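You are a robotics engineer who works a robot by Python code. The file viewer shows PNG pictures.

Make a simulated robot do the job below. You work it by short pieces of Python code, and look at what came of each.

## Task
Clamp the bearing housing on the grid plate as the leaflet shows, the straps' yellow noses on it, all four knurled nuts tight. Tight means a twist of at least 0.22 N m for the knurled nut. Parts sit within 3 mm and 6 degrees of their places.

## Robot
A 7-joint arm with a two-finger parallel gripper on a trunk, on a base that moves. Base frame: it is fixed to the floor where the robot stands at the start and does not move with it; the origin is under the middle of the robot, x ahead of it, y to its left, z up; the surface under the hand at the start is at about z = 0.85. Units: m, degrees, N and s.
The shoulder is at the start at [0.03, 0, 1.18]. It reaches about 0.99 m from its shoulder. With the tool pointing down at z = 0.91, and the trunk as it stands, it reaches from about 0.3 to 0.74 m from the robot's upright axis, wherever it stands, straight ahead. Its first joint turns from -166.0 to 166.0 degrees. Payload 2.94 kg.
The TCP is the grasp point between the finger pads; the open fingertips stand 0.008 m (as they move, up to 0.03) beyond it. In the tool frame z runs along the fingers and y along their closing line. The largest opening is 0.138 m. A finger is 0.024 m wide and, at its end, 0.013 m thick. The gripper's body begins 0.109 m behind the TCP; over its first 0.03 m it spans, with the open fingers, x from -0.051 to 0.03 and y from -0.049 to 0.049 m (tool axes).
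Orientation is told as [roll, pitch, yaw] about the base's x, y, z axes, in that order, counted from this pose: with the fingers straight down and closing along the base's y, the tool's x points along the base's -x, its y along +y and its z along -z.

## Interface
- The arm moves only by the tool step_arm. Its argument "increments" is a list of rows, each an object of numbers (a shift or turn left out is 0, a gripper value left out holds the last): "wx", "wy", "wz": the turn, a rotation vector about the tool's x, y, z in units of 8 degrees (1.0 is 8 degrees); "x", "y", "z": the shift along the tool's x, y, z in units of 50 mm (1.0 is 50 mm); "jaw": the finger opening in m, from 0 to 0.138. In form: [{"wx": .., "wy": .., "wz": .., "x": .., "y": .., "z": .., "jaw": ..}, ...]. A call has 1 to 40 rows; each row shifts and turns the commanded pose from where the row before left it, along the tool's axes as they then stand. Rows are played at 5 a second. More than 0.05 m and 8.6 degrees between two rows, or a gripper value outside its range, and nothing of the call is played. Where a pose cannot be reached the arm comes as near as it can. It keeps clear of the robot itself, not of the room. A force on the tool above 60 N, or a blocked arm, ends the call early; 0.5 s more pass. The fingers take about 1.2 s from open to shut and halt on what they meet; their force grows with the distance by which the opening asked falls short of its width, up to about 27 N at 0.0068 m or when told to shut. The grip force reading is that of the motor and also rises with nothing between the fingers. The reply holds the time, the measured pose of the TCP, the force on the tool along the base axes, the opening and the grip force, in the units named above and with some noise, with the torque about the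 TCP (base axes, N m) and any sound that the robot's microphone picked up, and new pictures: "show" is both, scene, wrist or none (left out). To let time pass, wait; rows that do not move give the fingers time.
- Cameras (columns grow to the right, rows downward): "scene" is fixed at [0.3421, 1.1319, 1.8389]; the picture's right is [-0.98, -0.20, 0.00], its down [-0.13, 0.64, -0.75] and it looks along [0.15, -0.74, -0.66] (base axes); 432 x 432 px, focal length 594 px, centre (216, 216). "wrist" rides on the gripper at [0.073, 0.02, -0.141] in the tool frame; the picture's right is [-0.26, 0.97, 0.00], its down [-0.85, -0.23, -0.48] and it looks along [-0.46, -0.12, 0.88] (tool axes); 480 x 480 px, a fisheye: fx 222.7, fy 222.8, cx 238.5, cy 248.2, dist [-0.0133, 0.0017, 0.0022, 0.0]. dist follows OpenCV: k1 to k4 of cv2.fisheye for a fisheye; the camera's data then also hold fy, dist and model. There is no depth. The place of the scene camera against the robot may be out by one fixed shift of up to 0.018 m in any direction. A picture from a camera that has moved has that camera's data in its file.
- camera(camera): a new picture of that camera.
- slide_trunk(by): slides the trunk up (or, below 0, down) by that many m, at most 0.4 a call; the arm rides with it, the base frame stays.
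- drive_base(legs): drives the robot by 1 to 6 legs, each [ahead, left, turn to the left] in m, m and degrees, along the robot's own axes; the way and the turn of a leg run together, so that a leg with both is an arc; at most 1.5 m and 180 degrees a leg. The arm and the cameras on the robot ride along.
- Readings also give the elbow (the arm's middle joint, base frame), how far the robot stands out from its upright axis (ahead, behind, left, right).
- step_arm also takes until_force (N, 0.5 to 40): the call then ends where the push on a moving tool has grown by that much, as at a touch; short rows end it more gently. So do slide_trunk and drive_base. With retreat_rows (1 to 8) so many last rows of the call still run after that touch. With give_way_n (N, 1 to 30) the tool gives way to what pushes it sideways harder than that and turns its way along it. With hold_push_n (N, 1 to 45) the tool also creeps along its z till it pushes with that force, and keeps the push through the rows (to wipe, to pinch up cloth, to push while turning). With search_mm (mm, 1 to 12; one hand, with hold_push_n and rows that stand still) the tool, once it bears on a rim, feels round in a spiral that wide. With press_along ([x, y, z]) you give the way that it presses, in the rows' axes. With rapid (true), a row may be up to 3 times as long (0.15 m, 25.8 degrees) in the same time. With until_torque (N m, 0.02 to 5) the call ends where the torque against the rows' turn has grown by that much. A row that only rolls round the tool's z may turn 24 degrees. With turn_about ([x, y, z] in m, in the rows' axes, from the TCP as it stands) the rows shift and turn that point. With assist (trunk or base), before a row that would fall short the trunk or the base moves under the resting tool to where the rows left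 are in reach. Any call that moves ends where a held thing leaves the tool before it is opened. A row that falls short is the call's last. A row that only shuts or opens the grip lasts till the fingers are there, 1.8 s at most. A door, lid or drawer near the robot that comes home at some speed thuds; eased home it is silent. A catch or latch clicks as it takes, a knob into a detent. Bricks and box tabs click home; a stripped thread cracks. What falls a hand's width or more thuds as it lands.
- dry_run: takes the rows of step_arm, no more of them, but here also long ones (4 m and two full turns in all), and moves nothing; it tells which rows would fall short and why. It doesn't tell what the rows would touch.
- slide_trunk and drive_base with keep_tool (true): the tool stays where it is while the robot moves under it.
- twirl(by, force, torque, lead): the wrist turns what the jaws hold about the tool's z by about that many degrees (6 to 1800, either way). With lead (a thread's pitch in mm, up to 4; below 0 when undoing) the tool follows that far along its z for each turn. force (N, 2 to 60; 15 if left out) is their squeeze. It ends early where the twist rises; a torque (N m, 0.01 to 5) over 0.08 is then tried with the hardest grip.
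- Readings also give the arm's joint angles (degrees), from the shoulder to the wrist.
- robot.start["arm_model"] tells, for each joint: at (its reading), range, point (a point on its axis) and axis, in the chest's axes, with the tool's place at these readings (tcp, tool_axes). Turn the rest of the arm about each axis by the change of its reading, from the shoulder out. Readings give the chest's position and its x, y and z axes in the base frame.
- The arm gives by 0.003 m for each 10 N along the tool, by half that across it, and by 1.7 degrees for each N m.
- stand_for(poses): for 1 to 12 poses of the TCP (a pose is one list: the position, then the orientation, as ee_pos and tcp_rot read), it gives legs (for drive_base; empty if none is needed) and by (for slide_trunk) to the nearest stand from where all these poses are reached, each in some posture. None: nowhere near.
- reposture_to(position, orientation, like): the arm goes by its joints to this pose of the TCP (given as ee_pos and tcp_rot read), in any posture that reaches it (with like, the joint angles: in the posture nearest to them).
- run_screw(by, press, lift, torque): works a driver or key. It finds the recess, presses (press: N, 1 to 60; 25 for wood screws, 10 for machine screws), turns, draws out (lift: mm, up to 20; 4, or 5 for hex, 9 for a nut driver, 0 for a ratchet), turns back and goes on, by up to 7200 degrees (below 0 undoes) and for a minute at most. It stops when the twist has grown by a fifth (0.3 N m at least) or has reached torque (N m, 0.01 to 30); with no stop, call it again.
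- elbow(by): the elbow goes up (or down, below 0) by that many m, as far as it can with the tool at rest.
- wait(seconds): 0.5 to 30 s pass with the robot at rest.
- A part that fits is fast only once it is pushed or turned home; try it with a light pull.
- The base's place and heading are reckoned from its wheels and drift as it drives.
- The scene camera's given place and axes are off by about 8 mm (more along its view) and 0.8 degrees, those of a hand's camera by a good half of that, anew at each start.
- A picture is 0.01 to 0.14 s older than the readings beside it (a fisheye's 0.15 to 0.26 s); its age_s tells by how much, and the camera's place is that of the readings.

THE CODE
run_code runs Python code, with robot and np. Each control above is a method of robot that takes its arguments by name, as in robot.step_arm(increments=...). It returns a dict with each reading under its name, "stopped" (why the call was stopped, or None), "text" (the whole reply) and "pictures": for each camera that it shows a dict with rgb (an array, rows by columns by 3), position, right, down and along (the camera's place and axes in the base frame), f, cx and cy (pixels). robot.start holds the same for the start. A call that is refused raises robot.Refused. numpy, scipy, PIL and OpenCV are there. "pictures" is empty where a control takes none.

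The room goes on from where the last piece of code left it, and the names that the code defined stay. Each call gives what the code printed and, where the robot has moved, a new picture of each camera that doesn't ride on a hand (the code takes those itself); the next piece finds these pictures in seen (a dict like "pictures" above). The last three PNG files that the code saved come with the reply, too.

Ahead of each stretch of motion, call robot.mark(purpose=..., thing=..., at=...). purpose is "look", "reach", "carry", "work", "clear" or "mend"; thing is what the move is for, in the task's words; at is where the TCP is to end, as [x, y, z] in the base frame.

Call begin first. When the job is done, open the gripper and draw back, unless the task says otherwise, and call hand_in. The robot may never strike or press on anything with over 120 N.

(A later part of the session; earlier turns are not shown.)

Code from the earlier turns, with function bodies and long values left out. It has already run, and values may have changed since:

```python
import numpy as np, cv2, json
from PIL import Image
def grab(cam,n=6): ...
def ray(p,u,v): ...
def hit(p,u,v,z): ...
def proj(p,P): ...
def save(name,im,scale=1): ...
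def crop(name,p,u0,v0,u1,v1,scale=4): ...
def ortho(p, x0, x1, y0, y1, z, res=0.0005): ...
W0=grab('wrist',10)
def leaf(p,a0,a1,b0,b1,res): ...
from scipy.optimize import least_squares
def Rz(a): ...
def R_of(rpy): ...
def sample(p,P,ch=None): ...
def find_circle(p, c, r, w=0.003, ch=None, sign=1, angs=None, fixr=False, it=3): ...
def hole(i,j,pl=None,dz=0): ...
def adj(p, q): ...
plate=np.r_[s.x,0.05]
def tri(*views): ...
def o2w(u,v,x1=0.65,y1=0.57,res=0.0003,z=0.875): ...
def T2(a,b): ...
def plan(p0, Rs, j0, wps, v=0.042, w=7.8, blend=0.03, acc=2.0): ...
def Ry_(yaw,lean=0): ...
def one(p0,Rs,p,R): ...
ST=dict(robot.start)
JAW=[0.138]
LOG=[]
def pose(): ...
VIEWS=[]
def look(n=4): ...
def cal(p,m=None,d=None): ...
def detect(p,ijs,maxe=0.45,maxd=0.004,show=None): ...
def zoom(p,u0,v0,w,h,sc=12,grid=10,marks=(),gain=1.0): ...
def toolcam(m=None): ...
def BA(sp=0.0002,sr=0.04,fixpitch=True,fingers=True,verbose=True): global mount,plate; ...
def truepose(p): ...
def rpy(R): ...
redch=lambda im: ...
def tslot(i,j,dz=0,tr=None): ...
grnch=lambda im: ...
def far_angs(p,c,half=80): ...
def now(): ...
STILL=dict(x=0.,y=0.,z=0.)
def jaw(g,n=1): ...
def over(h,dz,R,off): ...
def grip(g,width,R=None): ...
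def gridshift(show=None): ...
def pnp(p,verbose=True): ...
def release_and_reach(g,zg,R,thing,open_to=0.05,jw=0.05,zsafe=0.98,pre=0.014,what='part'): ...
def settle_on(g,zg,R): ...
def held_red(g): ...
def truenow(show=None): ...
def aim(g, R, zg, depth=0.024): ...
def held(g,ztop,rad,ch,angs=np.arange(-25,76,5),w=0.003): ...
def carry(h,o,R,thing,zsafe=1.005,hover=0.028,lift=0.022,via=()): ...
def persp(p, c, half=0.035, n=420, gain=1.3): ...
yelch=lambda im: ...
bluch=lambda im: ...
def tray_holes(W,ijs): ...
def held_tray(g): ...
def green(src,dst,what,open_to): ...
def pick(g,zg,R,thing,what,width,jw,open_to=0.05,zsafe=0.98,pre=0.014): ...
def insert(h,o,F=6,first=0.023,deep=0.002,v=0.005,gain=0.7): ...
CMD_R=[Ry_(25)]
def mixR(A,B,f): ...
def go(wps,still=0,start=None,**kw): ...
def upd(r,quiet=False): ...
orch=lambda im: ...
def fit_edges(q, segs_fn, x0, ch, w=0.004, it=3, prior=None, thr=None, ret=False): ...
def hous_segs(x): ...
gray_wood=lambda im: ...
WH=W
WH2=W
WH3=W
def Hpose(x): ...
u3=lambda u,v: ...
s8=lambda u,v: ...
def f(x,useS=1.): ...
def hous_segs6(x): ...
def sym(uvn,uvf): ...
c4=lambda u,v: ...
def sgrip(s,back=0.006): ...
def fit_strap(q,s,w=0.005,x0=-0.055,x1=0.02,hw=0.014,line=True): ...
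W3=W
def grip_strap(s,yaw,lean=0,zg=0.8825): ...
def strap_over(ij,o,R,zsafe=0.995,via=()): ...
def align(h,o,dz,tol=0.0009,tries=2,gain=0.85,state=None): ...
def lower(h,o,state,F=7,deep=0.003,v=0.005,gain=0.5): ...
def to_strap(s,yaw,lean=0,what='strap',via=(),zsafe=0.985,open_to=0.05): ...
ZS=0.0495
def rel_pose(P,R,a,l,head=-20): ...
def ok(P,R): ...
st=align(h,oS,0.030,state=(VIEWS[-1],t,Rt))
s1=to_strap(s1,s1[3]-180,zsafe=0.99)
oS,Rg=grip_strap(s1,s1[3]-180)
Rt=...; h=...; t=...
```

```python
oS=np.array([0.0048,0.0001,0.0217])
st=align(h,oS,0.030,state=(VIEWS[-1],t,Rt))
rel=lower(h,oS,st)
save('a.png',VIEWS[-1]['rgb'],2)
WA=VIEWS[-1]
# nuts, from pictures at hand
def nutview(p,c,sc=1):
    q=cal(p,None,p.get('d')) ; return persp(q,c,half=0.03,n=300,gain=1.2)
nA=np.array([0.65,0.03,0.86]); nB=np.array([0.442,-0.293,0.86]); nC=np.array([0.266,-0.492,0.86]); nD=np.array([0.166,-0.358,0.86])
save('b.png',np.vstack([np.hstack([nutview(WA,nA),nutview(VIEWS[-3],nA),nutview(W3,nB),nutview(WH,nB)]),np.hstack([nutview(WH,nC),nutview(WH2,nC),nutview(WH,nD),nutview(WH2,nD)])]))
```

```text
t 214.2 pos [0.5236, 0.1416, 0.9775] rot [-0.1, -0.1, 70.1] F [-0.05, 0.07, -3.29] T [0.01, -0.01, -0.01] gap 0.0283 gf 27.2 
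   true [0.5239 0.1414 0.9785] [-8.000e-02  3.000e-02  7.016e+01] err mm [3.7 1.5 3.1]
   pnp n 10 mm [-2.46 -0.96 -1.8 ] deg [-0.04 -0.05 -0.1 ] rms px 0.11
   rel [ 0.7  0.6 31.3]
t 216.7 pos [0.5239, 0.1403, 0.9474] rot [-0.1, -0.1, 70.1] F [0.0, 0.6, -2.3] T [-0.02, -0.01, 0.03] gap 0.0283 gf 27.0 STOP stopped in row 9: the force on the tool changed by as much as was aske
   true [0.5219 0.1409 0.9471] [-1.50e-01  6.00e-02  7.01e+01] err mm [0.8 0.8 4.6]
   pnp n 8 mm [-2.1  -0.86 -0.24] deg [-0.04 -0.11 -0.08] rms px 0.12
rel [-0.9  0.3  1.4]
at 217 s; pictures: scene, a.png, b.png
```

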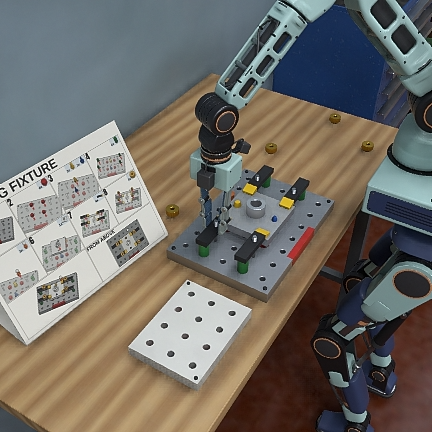

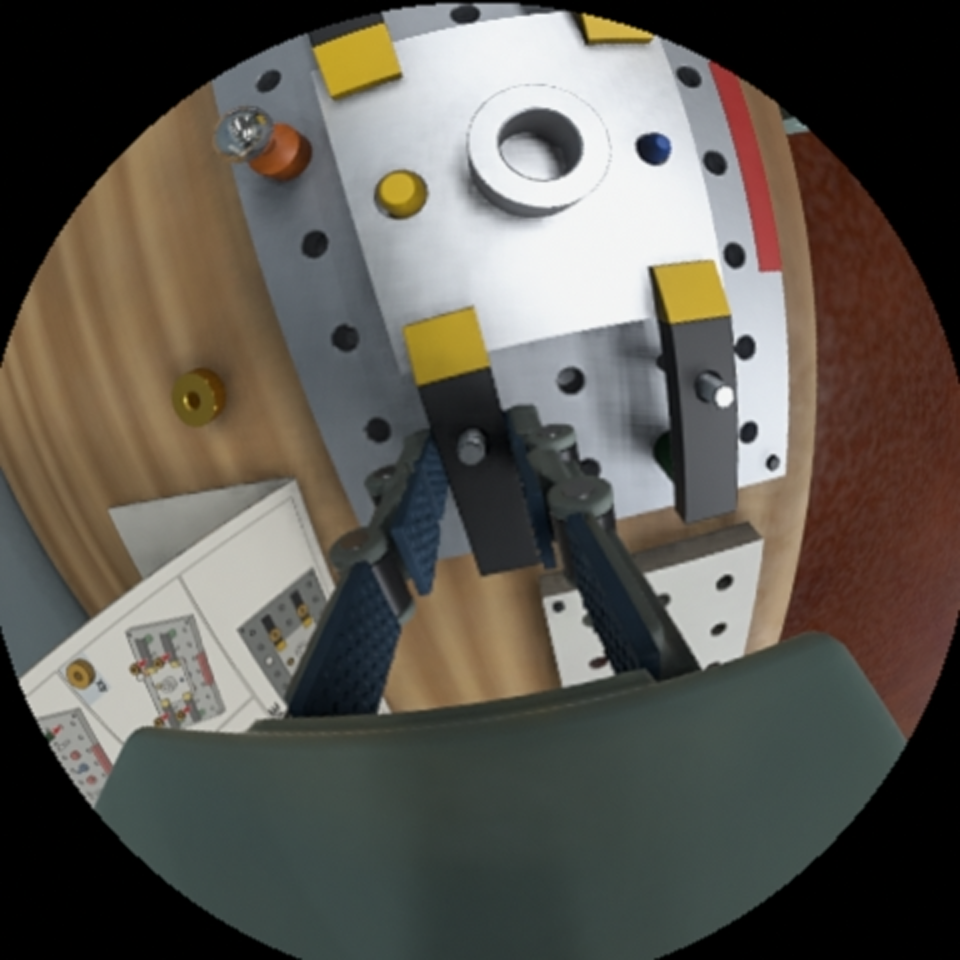

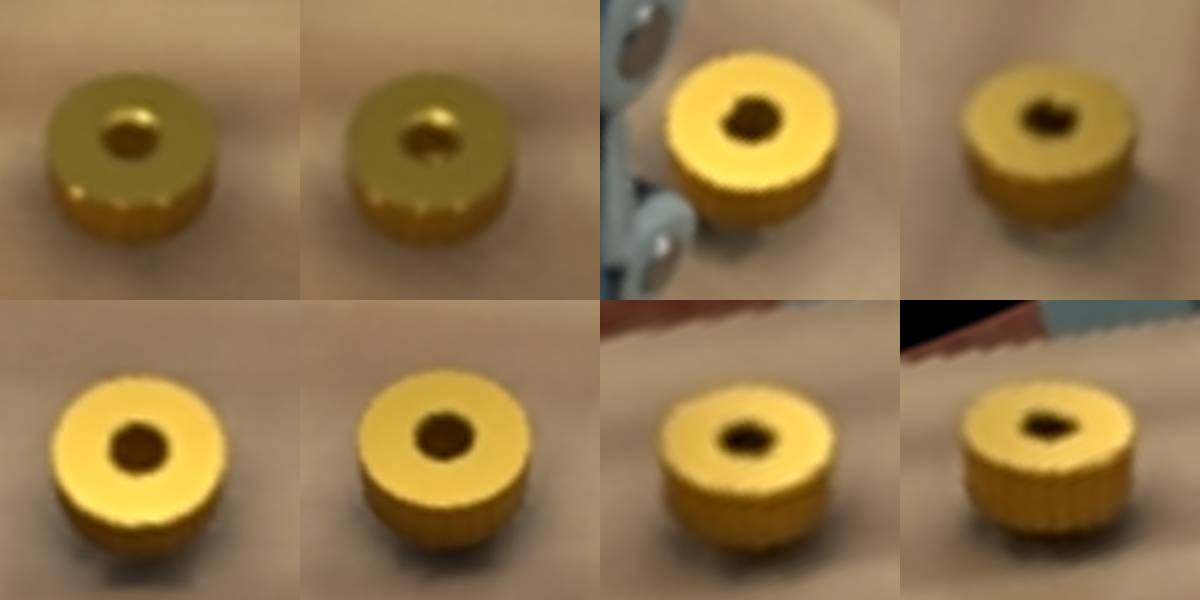

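```python
def nut_uv(q,c,w=0.005):
    c,r_,e_=find_circle(q,c,0.0058,w=w,ch=0); c,r_,e_=find_circle(q,c,0.0058,w=0.002,ch=0); return proj(q,c),r_,e_
NUT={}
for nm,c,vs in(('B',nB,[W3,WH,W0]),('C',nC,[WH,WH2,WH3,W0]),('D',nD,[WH,WH2,WH3,W0])):
    X=c+[0,0,0.008]
    for it in range(2):
        ob=[(cal(p),nut_uv(cal(p),X)[0]) for p in vs]; X,e_=tri(*ob)
    NUT[nm]=X; print(nm,np.round(X,4),e_)
    q=cal(vs[0]); c2,r_,e_=find_circle(q,X,0.0165,w=0.003,ch=yelch,sign=-1,angs=far_angs(q,X,90)); print('   outer',np.round(c2-X,4),r_,e_)
q=cal(WA,None,WA['d']); uv=(193/2-.25,400/2-.25); 
for z in(0.866,0.868,0.87): print(hit(q,*uv,z))
def cyl(q,c,r_,z0,z1,im,c0,half,n):
    pass
save('a.png',np.hstack([persp(cal(WH2),NUT['D'],half=0.025,n=500,gain=1.6),persp(cal(W3),NUT['D'],half=0.025,n=500,gain=1.6)]))
for p in(WH2,W3):
    d=cal(p)['position']-NUT['D']; print('elev',np.degrees(np.arctan2(d[2],np.hypot(*d[:2]))))
```

```text
B [ 0.4423 -0.2926  0.8687] [np.float64(1.1), np.float64(0.6), np.float64(1.3)]
   outer [-0.0016 -0.0006  0.    ] 0.016413778791060953 0.08493036288733645
C [ 0.2701 -0.4953  0.8692] [np.float64(0.5), np.float64(1.2), np.float64(1.6), np.float64(2.1)]
   outer [ 0.0002 -0.0005  0.    ] 0.016526921854352304 0.0778907744570222
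D [ 0.1717 -0.3628  0.8691] [np.float64(0.6), np.float64(0.7), np.float64(1.9), np.float64(2.0)]
   outer [ 0.0002 -0.0004  0.    ] 0.016397463595875645 0.229897227695352
[0.64910179 0.0343378  0.866     ]
[0.64756235 0.0348027  0.868     ]
[0.64602292 0.0352676  0.87      ]
elev 30.95367348907133
elev 24.411704895837044
at 217 s; pictures: a.png
```

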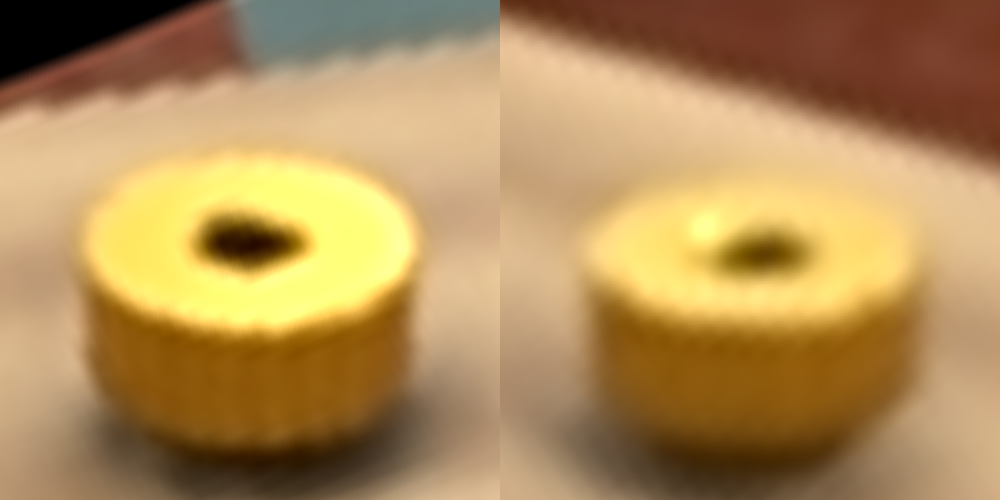

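```python
plate[0]+=0.002; plate[1]+=0.0005
NUT['A']=np.array([0.6488,0.0355,0.869])
def see_nut(X,tag='b.png',w=0.005):
    W=look(); q=cal(W); t,Rt=truepose(W); X=np.array(X,float)
    uv,r_,e_=nut_uv(q,X,w); c=hit(q,*uv,X[2])
    c2,r2,e2=find_circle(q,c,0.0165,w=0.0025,ch=yelch,sign=-1,angs=far_angs(q,c,100))
    print('   nut hole',np.round(c,4),round(r_*1e3,2),round(e_,2),'rim',np.round((c2-c)*1e3,2),round(r2*1e3,2),round(e2,2),'in tool',np.round(Rt.T@(c-t)*1e3,2),np.round(Rt.T@(c2-t)*1e3,2))
    save(tag,zoom(W,180,150,120,120,6,marks=[uv,proj(q,c2)],gain=1.3)); return c,c2,t,Rt
def to_nut(X,yaw,what,open_to,zsafe=0.99,via=(),down=0.02):
    t,Rt=now()
    robot.mark(purpose='clear',thing=what,at=[round(float(t[0]),3),round(float(t[1]),3),zsafe])
    if open_to: upd(robot.step_arm(increments=[dict(z=down),dict(jaw=open_to)])); JAW[0]=open_to
    R=Ry_(yaw); t,Rt=now()
    go([([t[0],t[1],zsafe],None,None)],) if False else None
    robot.mark(purpose='reach',thing='knurled nut',at=[round(float(X[0]),3),round(float(X[1]),3),0.884])
    go([([t[0],t[1],zsafe],None,None)]+list(via)+[([X[0],X[1],zsafe-0.005],R,0.056),([X[0],X[1],0.912],R,0.056,0.7)],still=3,blend=0.025)
    return see_nut(X)
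c,c2,t,Rt=to_nut(NUT['A'],35,'strap',0.05)
```

```text
t 217.4 pos [0.5239, 0.1405, 0.948] rot [-0.1, -0.1, 70.1] F [0.6, 0.2, 0.0] T [0.01, 0.0, 0.0] gap 0.0497 gf 0.1 
t 220.1 pos [0.6489, 0.0335, 0.9131] rot [-0.2, 0.1, 35.4] F [0.09, 0.29, -0.1] T [-0.02, 0.0, 0.01] gap 0.0551 gf 0.0 
   true [0.649  0.0351 0.9118] [-0.05  0.11 35.27] err mm [ 0.2 -0.4 -0.2]
   nut hole [0.6504 0.0354 0.869 ] 5.43 0.4 rim [ 0.49 -0.39  0.  ] 16.38 0.22 in tool [-1.41 -0.45 42.78] [-1.59 -1.05 42.78]
at 220 s; pictures: scene, b.png
```

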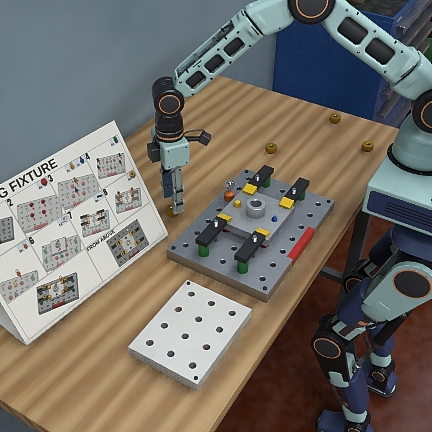

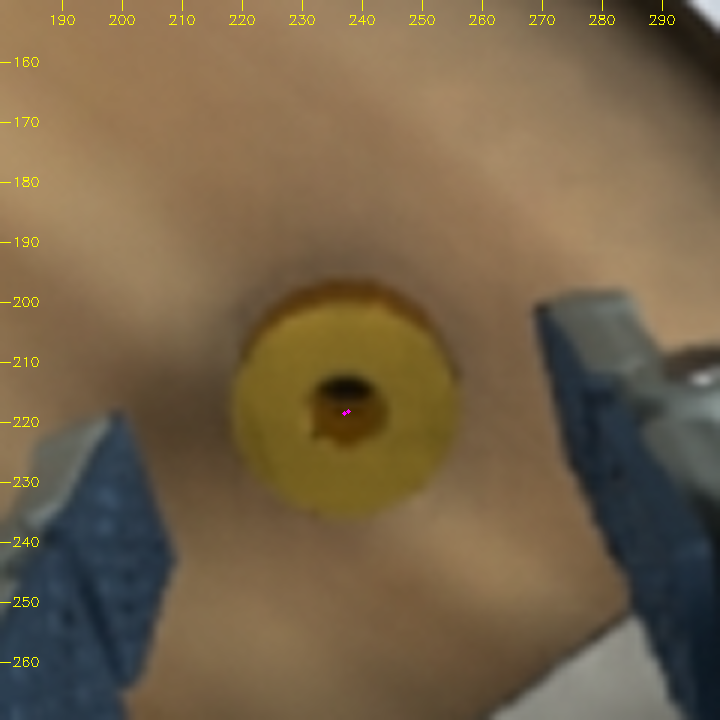

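```python
def down_on_nut(c,zg=0.8845):
    t,Rt=now(); b=np.array([c[0],c[1],zg]); b[:2]=t[:2]+0.85*(b[:2]-t[:2])
    go([(b+[0,0,0.015],None,None),(b,None,None,0.6)],v=0.015,still=3,blend=0.008)
    return see_nut(c,w=0.003)
c,c2,t,Rt=down_on_nut(0.5*(c+c2))
```

```text
t 221.6 pos [0.6501, 0.0339, 0.886] rot [-0.2, 0.1, 35.4] F [0.4, -0.47, 0.19] T [0.0, 0.01, -0.03] gap 0.0551 gf 0.1 
   true [0.6495 0.0352 0.8854] [-0.1   0.22 35.27] err mm [-0.9 -0.   0.9]
   nut hole [0.6499 0.0355 0.869 ] 5.34 0.28 rim [0.36 0.03 0.  ] 16.44 0.13 in tool [-0.61  0.   16.35] [-0.92 -0.18 16.35]
at 222 s; pictures: scene, b.png
```

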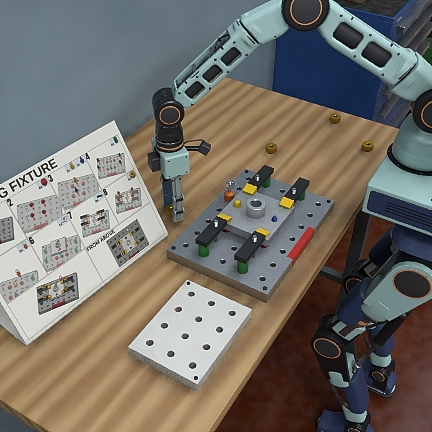

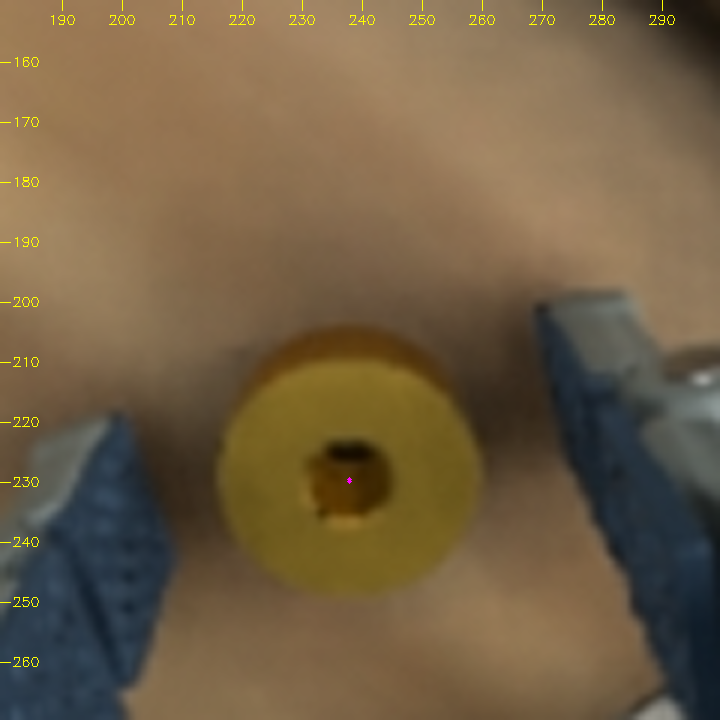

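```python
def nut_over(ij,c,yaw,via=(),zsafe=0.997):
    jaw(0.018,2)
    c,c2,t,Rt=see_nut(c,'c.png',w=0.003); o=Rt.T@(0.5*(c+c2)-t); o[1]=0; oN=o+[0,0,0.020]
    assert 0.029<ST['finger_gap']<0.037
    h=hole(*ij,dz=0.062); R=Ry_(yaw); fin=h-R@oN; e_=fin+[0,0,0.008]
    robot.mark(purpose='carry',thing='knurled nut',at=[round(float(a),3) for a in fin])
    go([(t+[0,0,0.012],None,None,0.4),([t[0],t[1],zsafe-0.01],None,None)]+list(via)+[([e_[0],e_[1],zsafe],R,None),(e_,R,None,0.6)],still=3,blend=0.02)
    W,t,Rt=truenow(show='a.png'); print('   rel',np.round((t+Rt@oN-h)*1e3,1),np.round(rpy(Rt),2),ST['joint angles']); return h,oN,(W,t,Rt)
h,oN,st=nut_over((1,1),c,120)
```

```text
t 222.6 pos [0.6502, 0.0338, 0.886] rot [-0.2, 0.1, 35.4] F [-0.15, -0.17, 0.19] T [-0.01, -0.03, 0.04] gap 0.0333 gf 26.8 
   nut hole [0.6499 0.0356 0.869 ] 5.29 0.15 rim [-0.04 -0.16  0.  ] 16.73 0.25 in tool [-0.62  0.17 16.36] [-0.5   0.07 16.36]
t 226.5 pos [0.5235, 0.1341, 0.98] rot [-0.1, 0.2, 119.8] F [-0.15, 0.1, -1.39] T [0.02, -0.02, 0.02] gap 0.0333 gf 26.8 
   true [0.5221 0.135  0.979 ] [-7.0000e-02  3.4000e-01  1.1988e+02] err mm [ 0.7 -0.3 -1.6]
   pnp n 7 mm [-0.77 -1.04 -0.39] deg [ 0.09 -0.17 -0.11] rms px 0.08
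   rel [ 0.2 -1.4  6. ] [ -0.26   0.35 119.77] [-17.7, 36.0, 36.4, 103.3, -27.5, 49.7, -72.3]
at 227 s; pictures: scene, c.png, a.png
```

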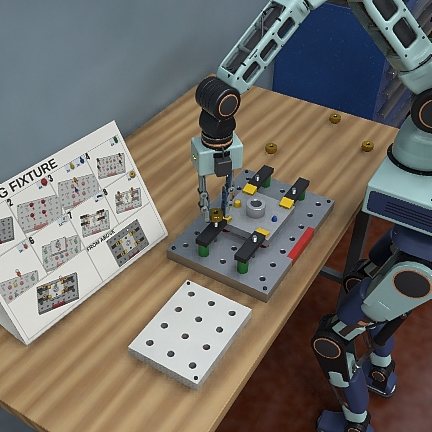

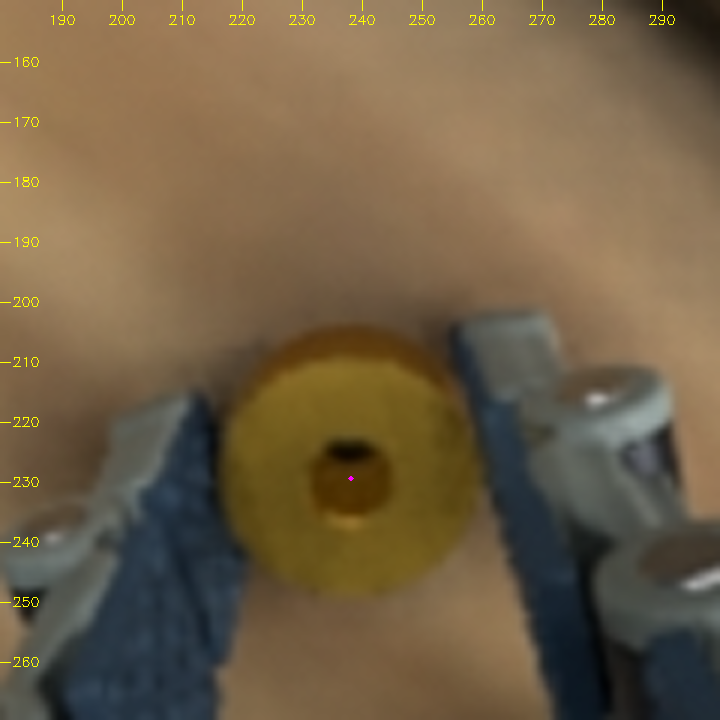

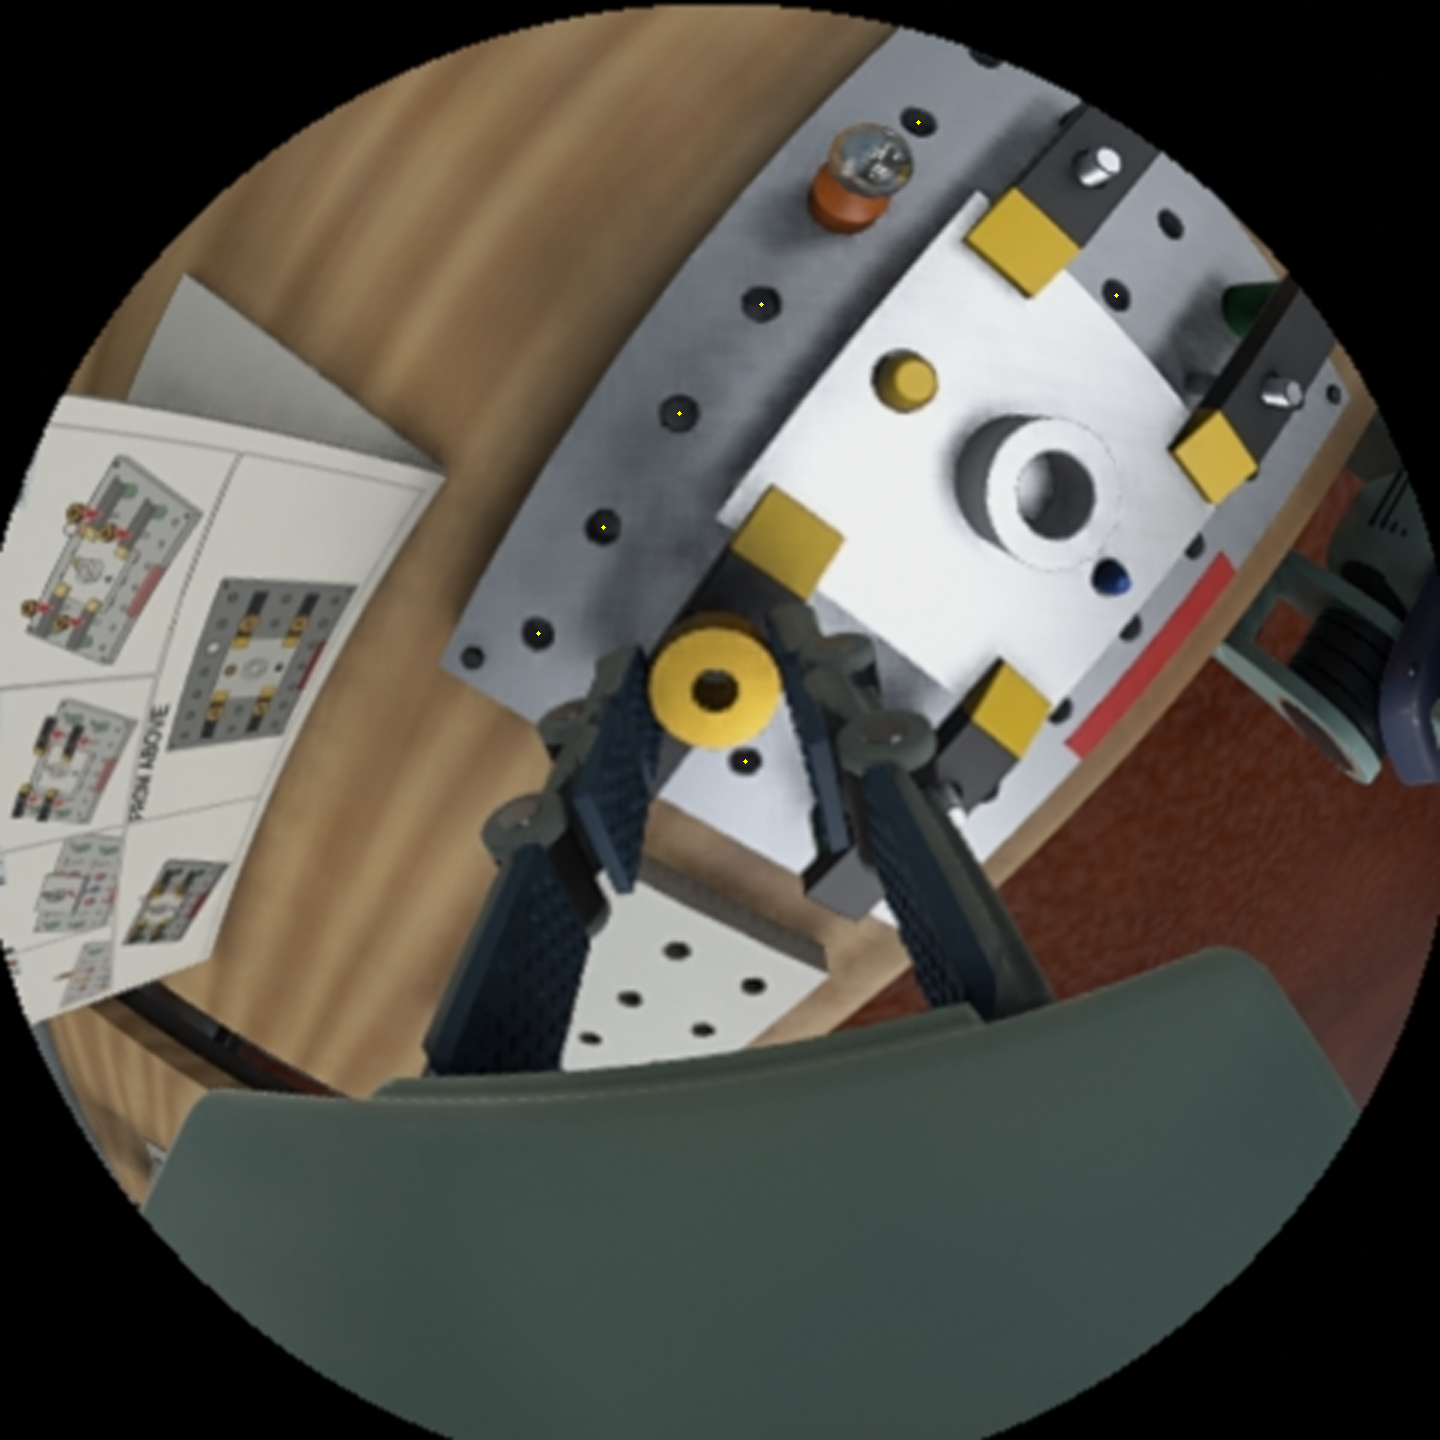

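```python
def nut_down(h,oN,st,gain=0.85):
    W,t,Rt=st; rel=t+Rt@oN-h; a=t-[gain*rel[0],gain*rel[1],max(0.001,rel[2]-0.004)]; b=a.copy(); b[2]=t[2]-rel[2]-0.011
    go([(a,None,None),(b,None,None)],start=(t,now()[1]),v=0.0025,until_force=4,blend=0.001)
    W,t,Rt=truenow(); rel=t+Rt@oN-h; print('rel',np.round(rel*1e3,1)); return rel
rel=nut_down(h,oN,st)
save('a.png',zoom(VIEWS[-1],170,150,140,140,6)); S1=grab('scene',4); crop('b.png',S1,185,190,255,260,12)
```

```text
t 228.2 pos [0.5223, 0.1351, 0.9748] rot [-0.1, 0.2, 119.8] F [-0.2, 0.1, -1.4] T [0.01, 0.01, -0.02] gap 0.0329 gf 26.6 STOP stopped in row 6: the force on the tool changed by as much as was aske
   true [0.5206 0.1363 0.9738] [-1.0000e-02  1.5000e-01  1.1982e+02] err mm [-0.6  1.1 12.2]
   pnp n 7 mm [ 0.57 -0.74 -0.79] deg [ 0.   -0.25 -0.08] rms px 0.05
rel [0.  0.2 0.4]
at 228 s; pictures: scene, a.png, b.png
```

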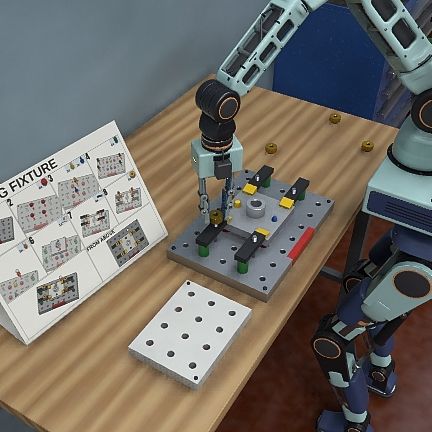

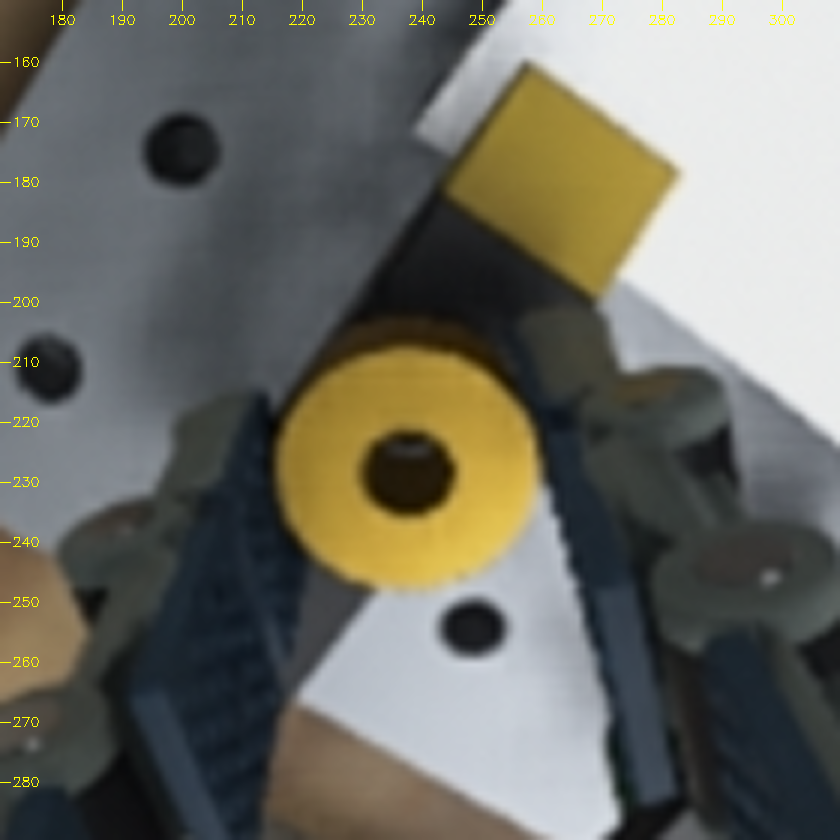

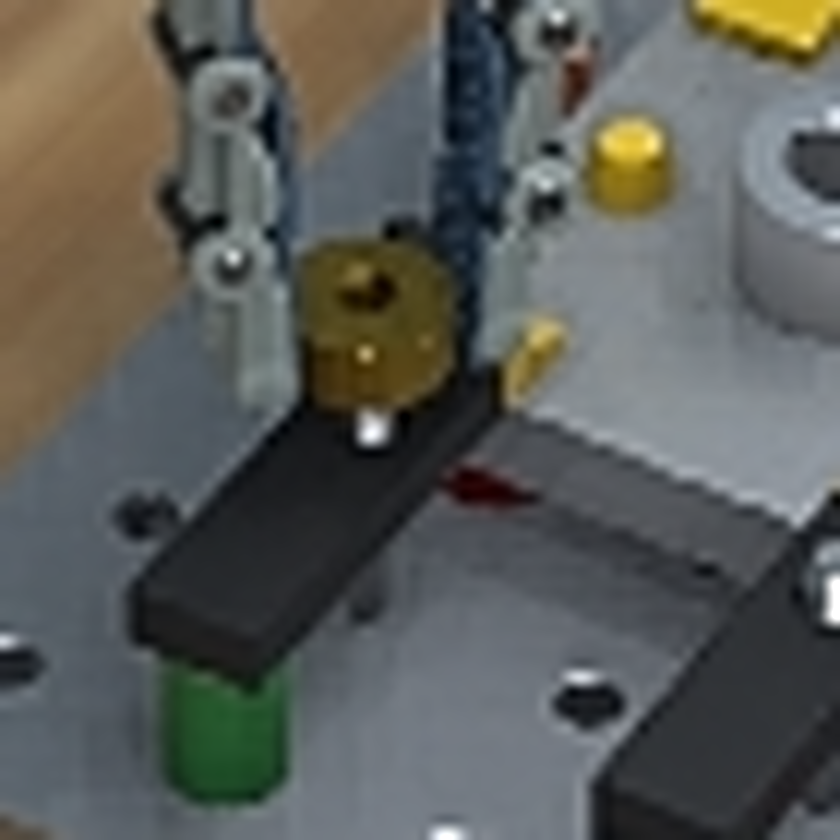

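```python
print([l for l in LOG[-1]['text'].split('\n') if 'allow' in l])
robot.mark(purpose='work',thing='knurled nut',at=[round(float(a),3) for a in hole(1,1,dz=0.0495+0.0364)])
def start_thread(n=11,step=20):
    r=upd(robot.step_arm(increments=[dict(STILL)]*2+[dict(wz=step/8)]*n+[dict(STILL)]*2,hold_push_n=5,until_torque=0.2))
    W,t,Rt=truenow(show='a.png'); CMD_R[0]=Rt; print('   tcp rel',np.round((t-h)*1e3,1),'nut rel',np.round((t+Rt@oN-h)*1e3,1),np.round(rpy(Rt),1),ST['joint angles']); return r
r=start_thread()
print(r['text'])
save('b.png',zoom(VIEWS[-1],170,150,140,140,6))
```

```text
["joints allow a turn about the tool's z of: [310.0, -120.0]"]
t 231.3 pos [0.5217, 0.1359, 0.9689] rot [-0.2, -0.4, -100.2] F [-2.32, -2.64, 3.15] T [-0.15, 0.04, 0.06] gap 0.0329 gf 27.0 
   pnp n 6 mm [-0.29  1.85 -1.21] deg [ 0.13 -0.24  0.58] rms px 0.1
   tcp rel [ 0.2  0.4 31.7] nut rel [ 0.1 -0.3 -4.6] [  0.1  -0.2 -99.5] [-58.4, 33.4, -16.6, 103.1, 12.4, 45.7, 116.2]
clock: 231.3
ee_pos: [0.5217, 0.1359, 0.9689]
tcp_rot: [-0.2, -0.4, -100.2]
wrist_force: [-2.9, -2.6, 4.3]
mean force: [-2.32, -2.64, 3.15]
torque: [-0.15, 0.04, 0.06]
finger_gap: 0.0329
gripper_force: 27.0
joint angles: [-58.4, 33.4, -16.6, 103.1, 12.4, 45.7, 116.2]
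elbow: [0.2625, 0.0583, 1.4635]
joints allow a turn about the tool's z of: [90.0, -340.0]
trunk travel left (down, up): [-0.401, 0.053]
robot x, y, heading: [0.0506, -0.0662, -19.9]
stands out: [0.427, 0.283, 0.448, 0.283]
chest position: [0.0526, -0.0686, 1.181]
chest axes: [[0.9422, -0.335, 0.0005], [0.335, 0.9422, 0.0007], [-0.0007, -0.0005, 1.0]]
at 231 s; pictures: scene, a.png, b.png
```

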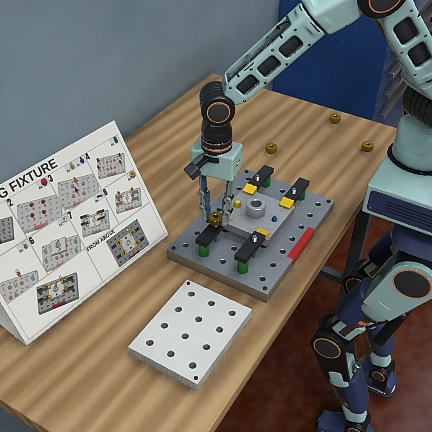

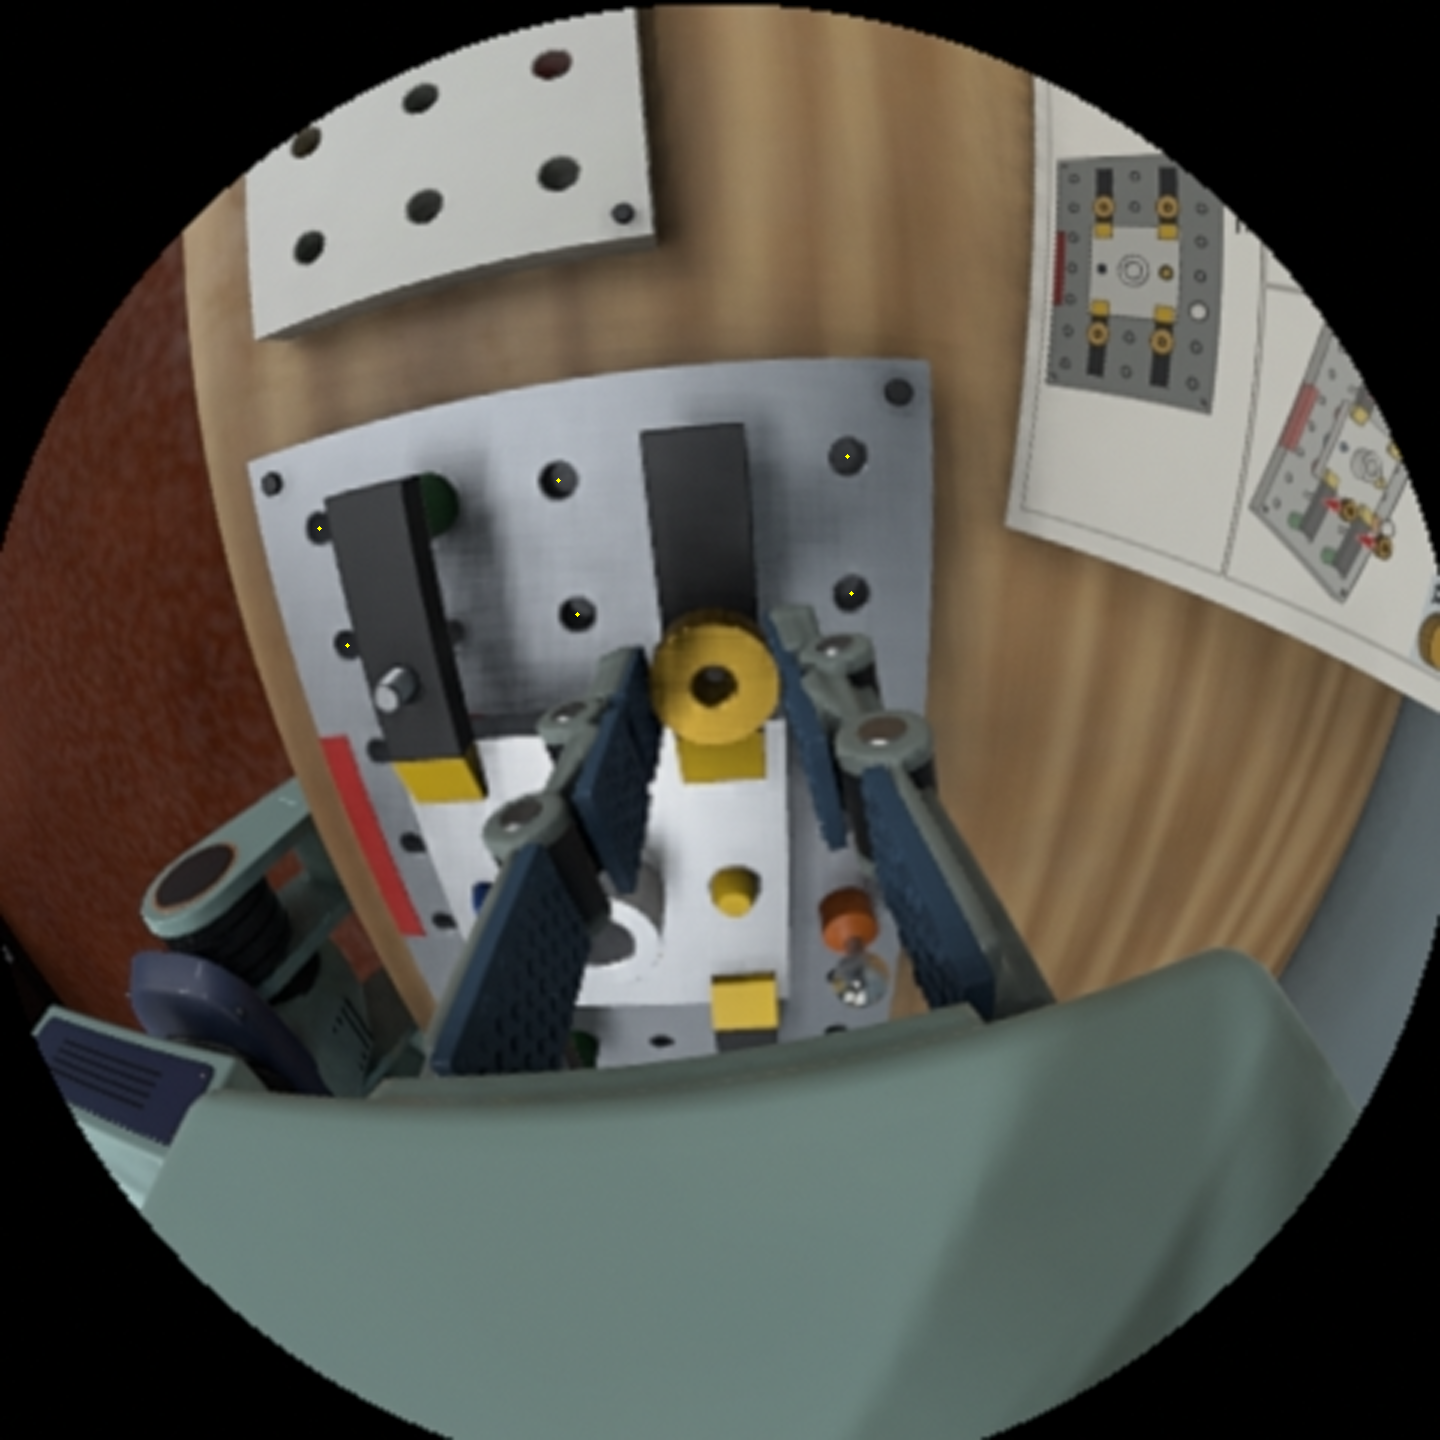

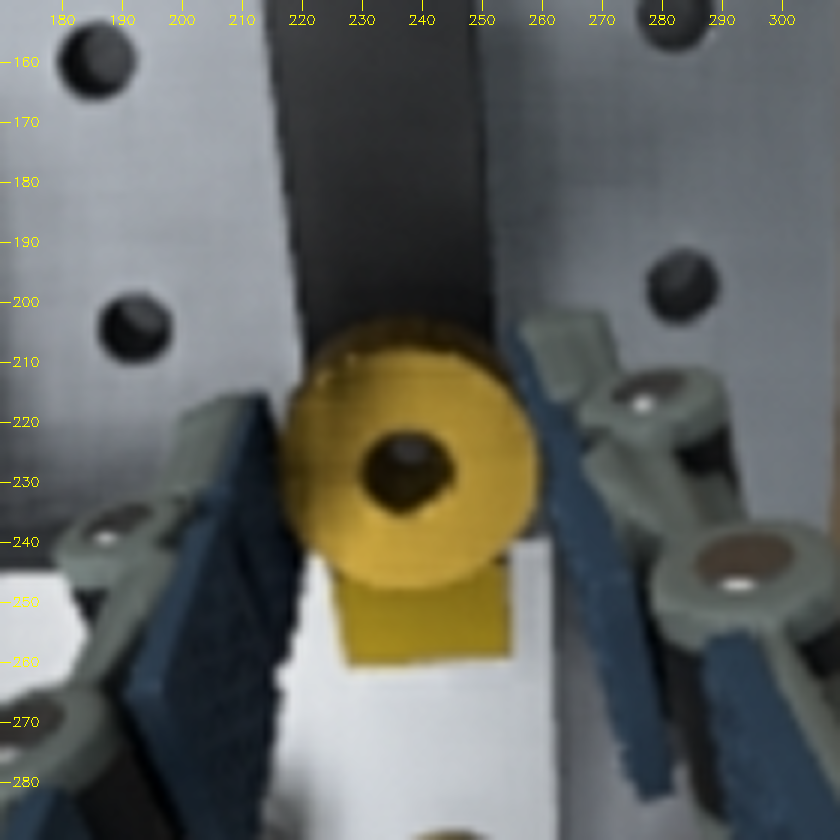

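```python
r=upd(robot.twirl(by=1800,force=15,torque=0.33,lead=1.5)); print(r['text'])
JAW[0]=ST['finger_gap']
W,t,Rt=truenow(show='a.png'); CMD_R[0]=Rt; print('   tcp rel',np.round((t-h)*1e3,1),np.round(rpy(Rt),1))
S1=grab('scene',4); crop('b.png',S1,185,190,255,260,12)
```

```text
t 297.5 pos [0.5218, 0.135, 0.9662] rot [-0.2, 0.5, -170.5] F [0.04, 0.25, -0.45] T [-0.01, 0.0, -0.01] gap 0.0502 gf 0.1 
   > fingers rolled: 1150.0
   > strokes: 7
clock: 297.5
ee_pos: [0.5218, 0.135, 0.9662]
tcp_rot: [-0.2, 0.5, -170.5]
wrist_force: [-0.3, 0.5, -0.5]
mean force: [0.04, 0.25, -0.45]
torque: [-0.01, 0.0, -0.01]
finger_gap: 0.0502
gripper_force: 0.1
joint angles: [-73.7, 37.6, -37.3, 104.3, 30.1, 47.8, 172.6]
elbow: [0.2381, 0.1082, 1.4503]
trunk travel left (down, up): [-0.4, 0.053]
robot x, y, heading: [0.0506, -0.0662, -19.9]
stands out: [0.466, 0.283, 0.403, 0.283]
chest position: [0.0538, -0.0681, 1.1802]
chest axes: [[0.9422, -0.335, 0.0], [0.335, 0.9422, 0.0], [0.0, 0.0, 1.0]]
fingers rolled: 1150.0
strokes: 7
   few holes 4
   tcp rel [-0.5  0.9 30. ] [  -0.3    0.5 -170.5]
at 298 s; pictures: scene, a.png, b.png
```

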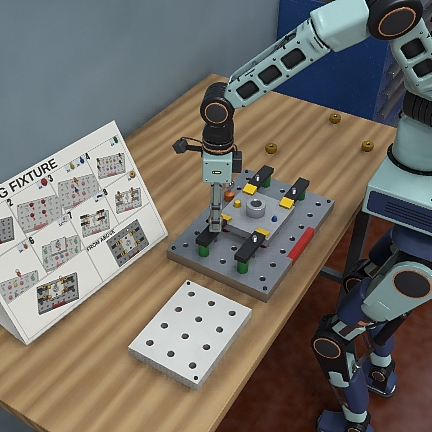

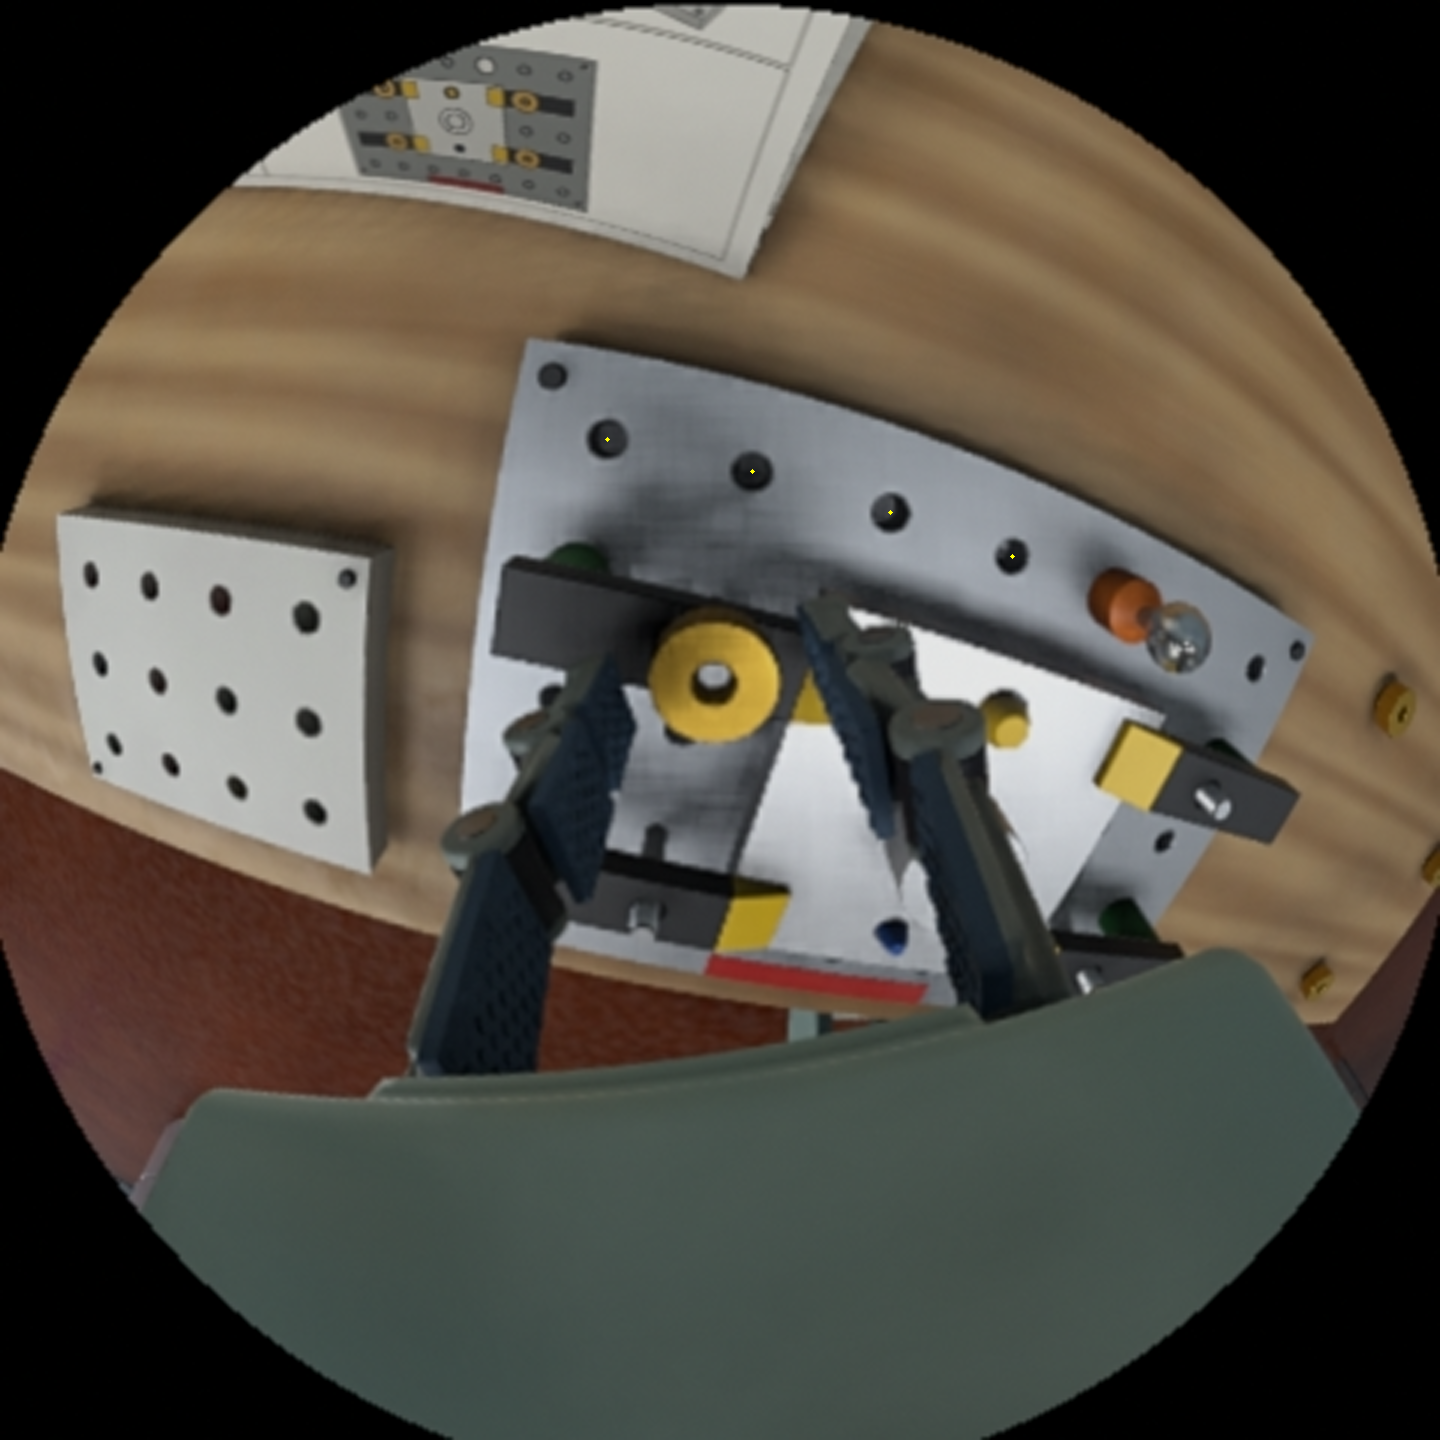

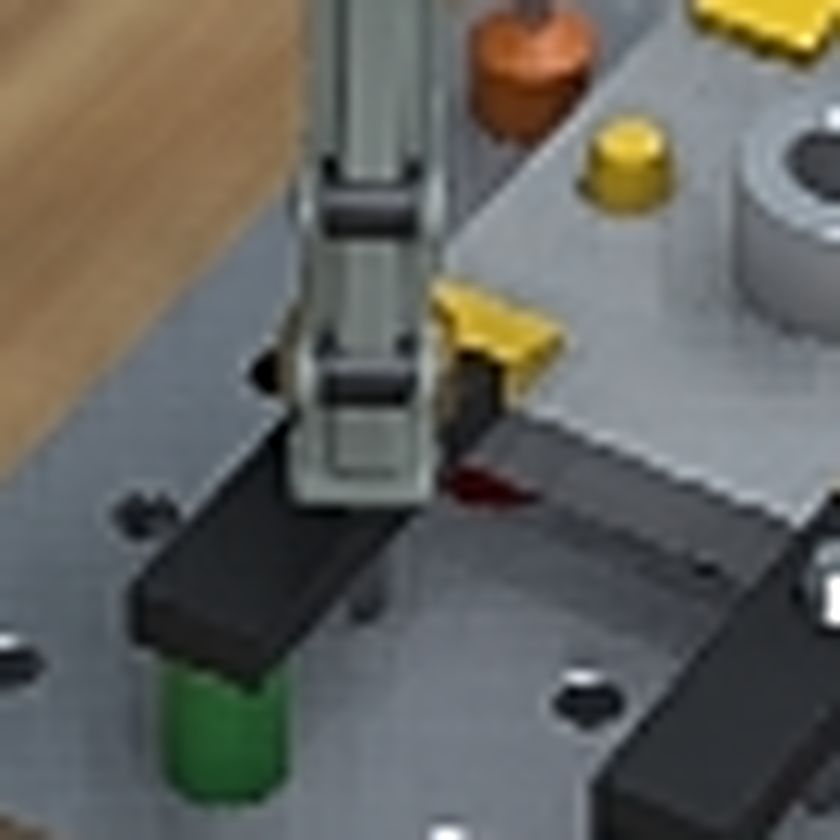

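```python
def nut_z(W,t,Rt):
    # the nut's top on the stud's axis, from the centre of its rim in the picture
    q=cal(W,None,W['d']); c=t+Rt@[0,0,0.017]; c,r_,e_=find_circle(q,c,0.0165,w=0.003,ch=yelch,sign=-1,angs=far_angs(q,c,60),fixr=True); uv=proj(q,c)
    s=least_squares(lambda z:proj(q,h+[0,0,z[0]])-uv,[0.01],x_scale=1e-3); print('   nut top over stud top mm',round(s.x[0]*1e3,1),np.round(s.fun,1),'in tool',np.round(Rt.T@(c-t)*1e3,1))
nut_z(W,t,Rt)
r=upd(robot.twirl(by=1800,force=15,torque=0.33,lead=1.5)); print(r['text'])
JAW[0]=ST['finger_gap']
W,t,Rt=truenow(show='a.png'); CMD_R[0]=Rt; print('   tcp rel',np.round((t-h)*1e3,1),np.round(rpy(Rt),1)); nut_z(W,t,Rt)
S1=grab('scene',4); crop('b.png',S1,185,190,255,260,12)
```

```text
nut top over stud top mm 12.8 [1.3 0. ] in tool [ 0.5  0.2 17. ]
t 327.9 pos [0.5221, 0.1341, 0.9648] rot [0.2, -0.2, -43.9] F [0.2, -0.47, -0.22] T [0.0, -0.03, -0.02] gap 0.05 gf 0.1 STOP the twist at the wrist rose to the torque asked for
   > fingers rolled: 110.0
   > strokes: 4
   > stopped: the twist at the wrist rose to the torque asked for
clock: 327.9
ee_pos: [0.5221, 0.1341, 0.9648]
tcp_rot: [0.2, -0.2, -43.9]
wrist_force: [0.4, 0.3, 0.4]
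mean force: [0.2, -0.47, -0.22]
torque: [0.0, -0.03, -0.02]
finger_gap: 0.05
gripper_force: 0.1
joint angles: [-50.1, 32.5, -6.1, 103.9, 4.7, 43.6, 65.9]
elbow: [0.2725, 0.0303, 1.4647]
trunk travel left (down, up): [-0.4, 0.053]
robot x, y, heading: [0.0506, -0.0662, -19.9]
stands out: [0.427, 0.283, 0.418, 0.283]
chest position: [0.0538, -0.0681, 1.1802]
chest axes: [[0.9422, -0.335, 0.0], [0.335, 0.9422, 0.0], [0.0, 0.0, 1.0]]
fingers rolled: 110.0
strokes: 4
stopped: the twist at the wrist rose to the torque asked for
   pnp n 9 mm [ 0.57  0.73 -0.75] deg [ 0.07 -0.15 -0.06] rms px 0.05
   tcp rel [ 0.1  0.1 27.4] [  0.3  -0.2 -43.9]
   nut top over stud top mm 8.0 [ 0.2 -0. ] in tool [ 1.1 -0.1 17. ]
at 328 s; pictures: scene, a.png, b.png
```

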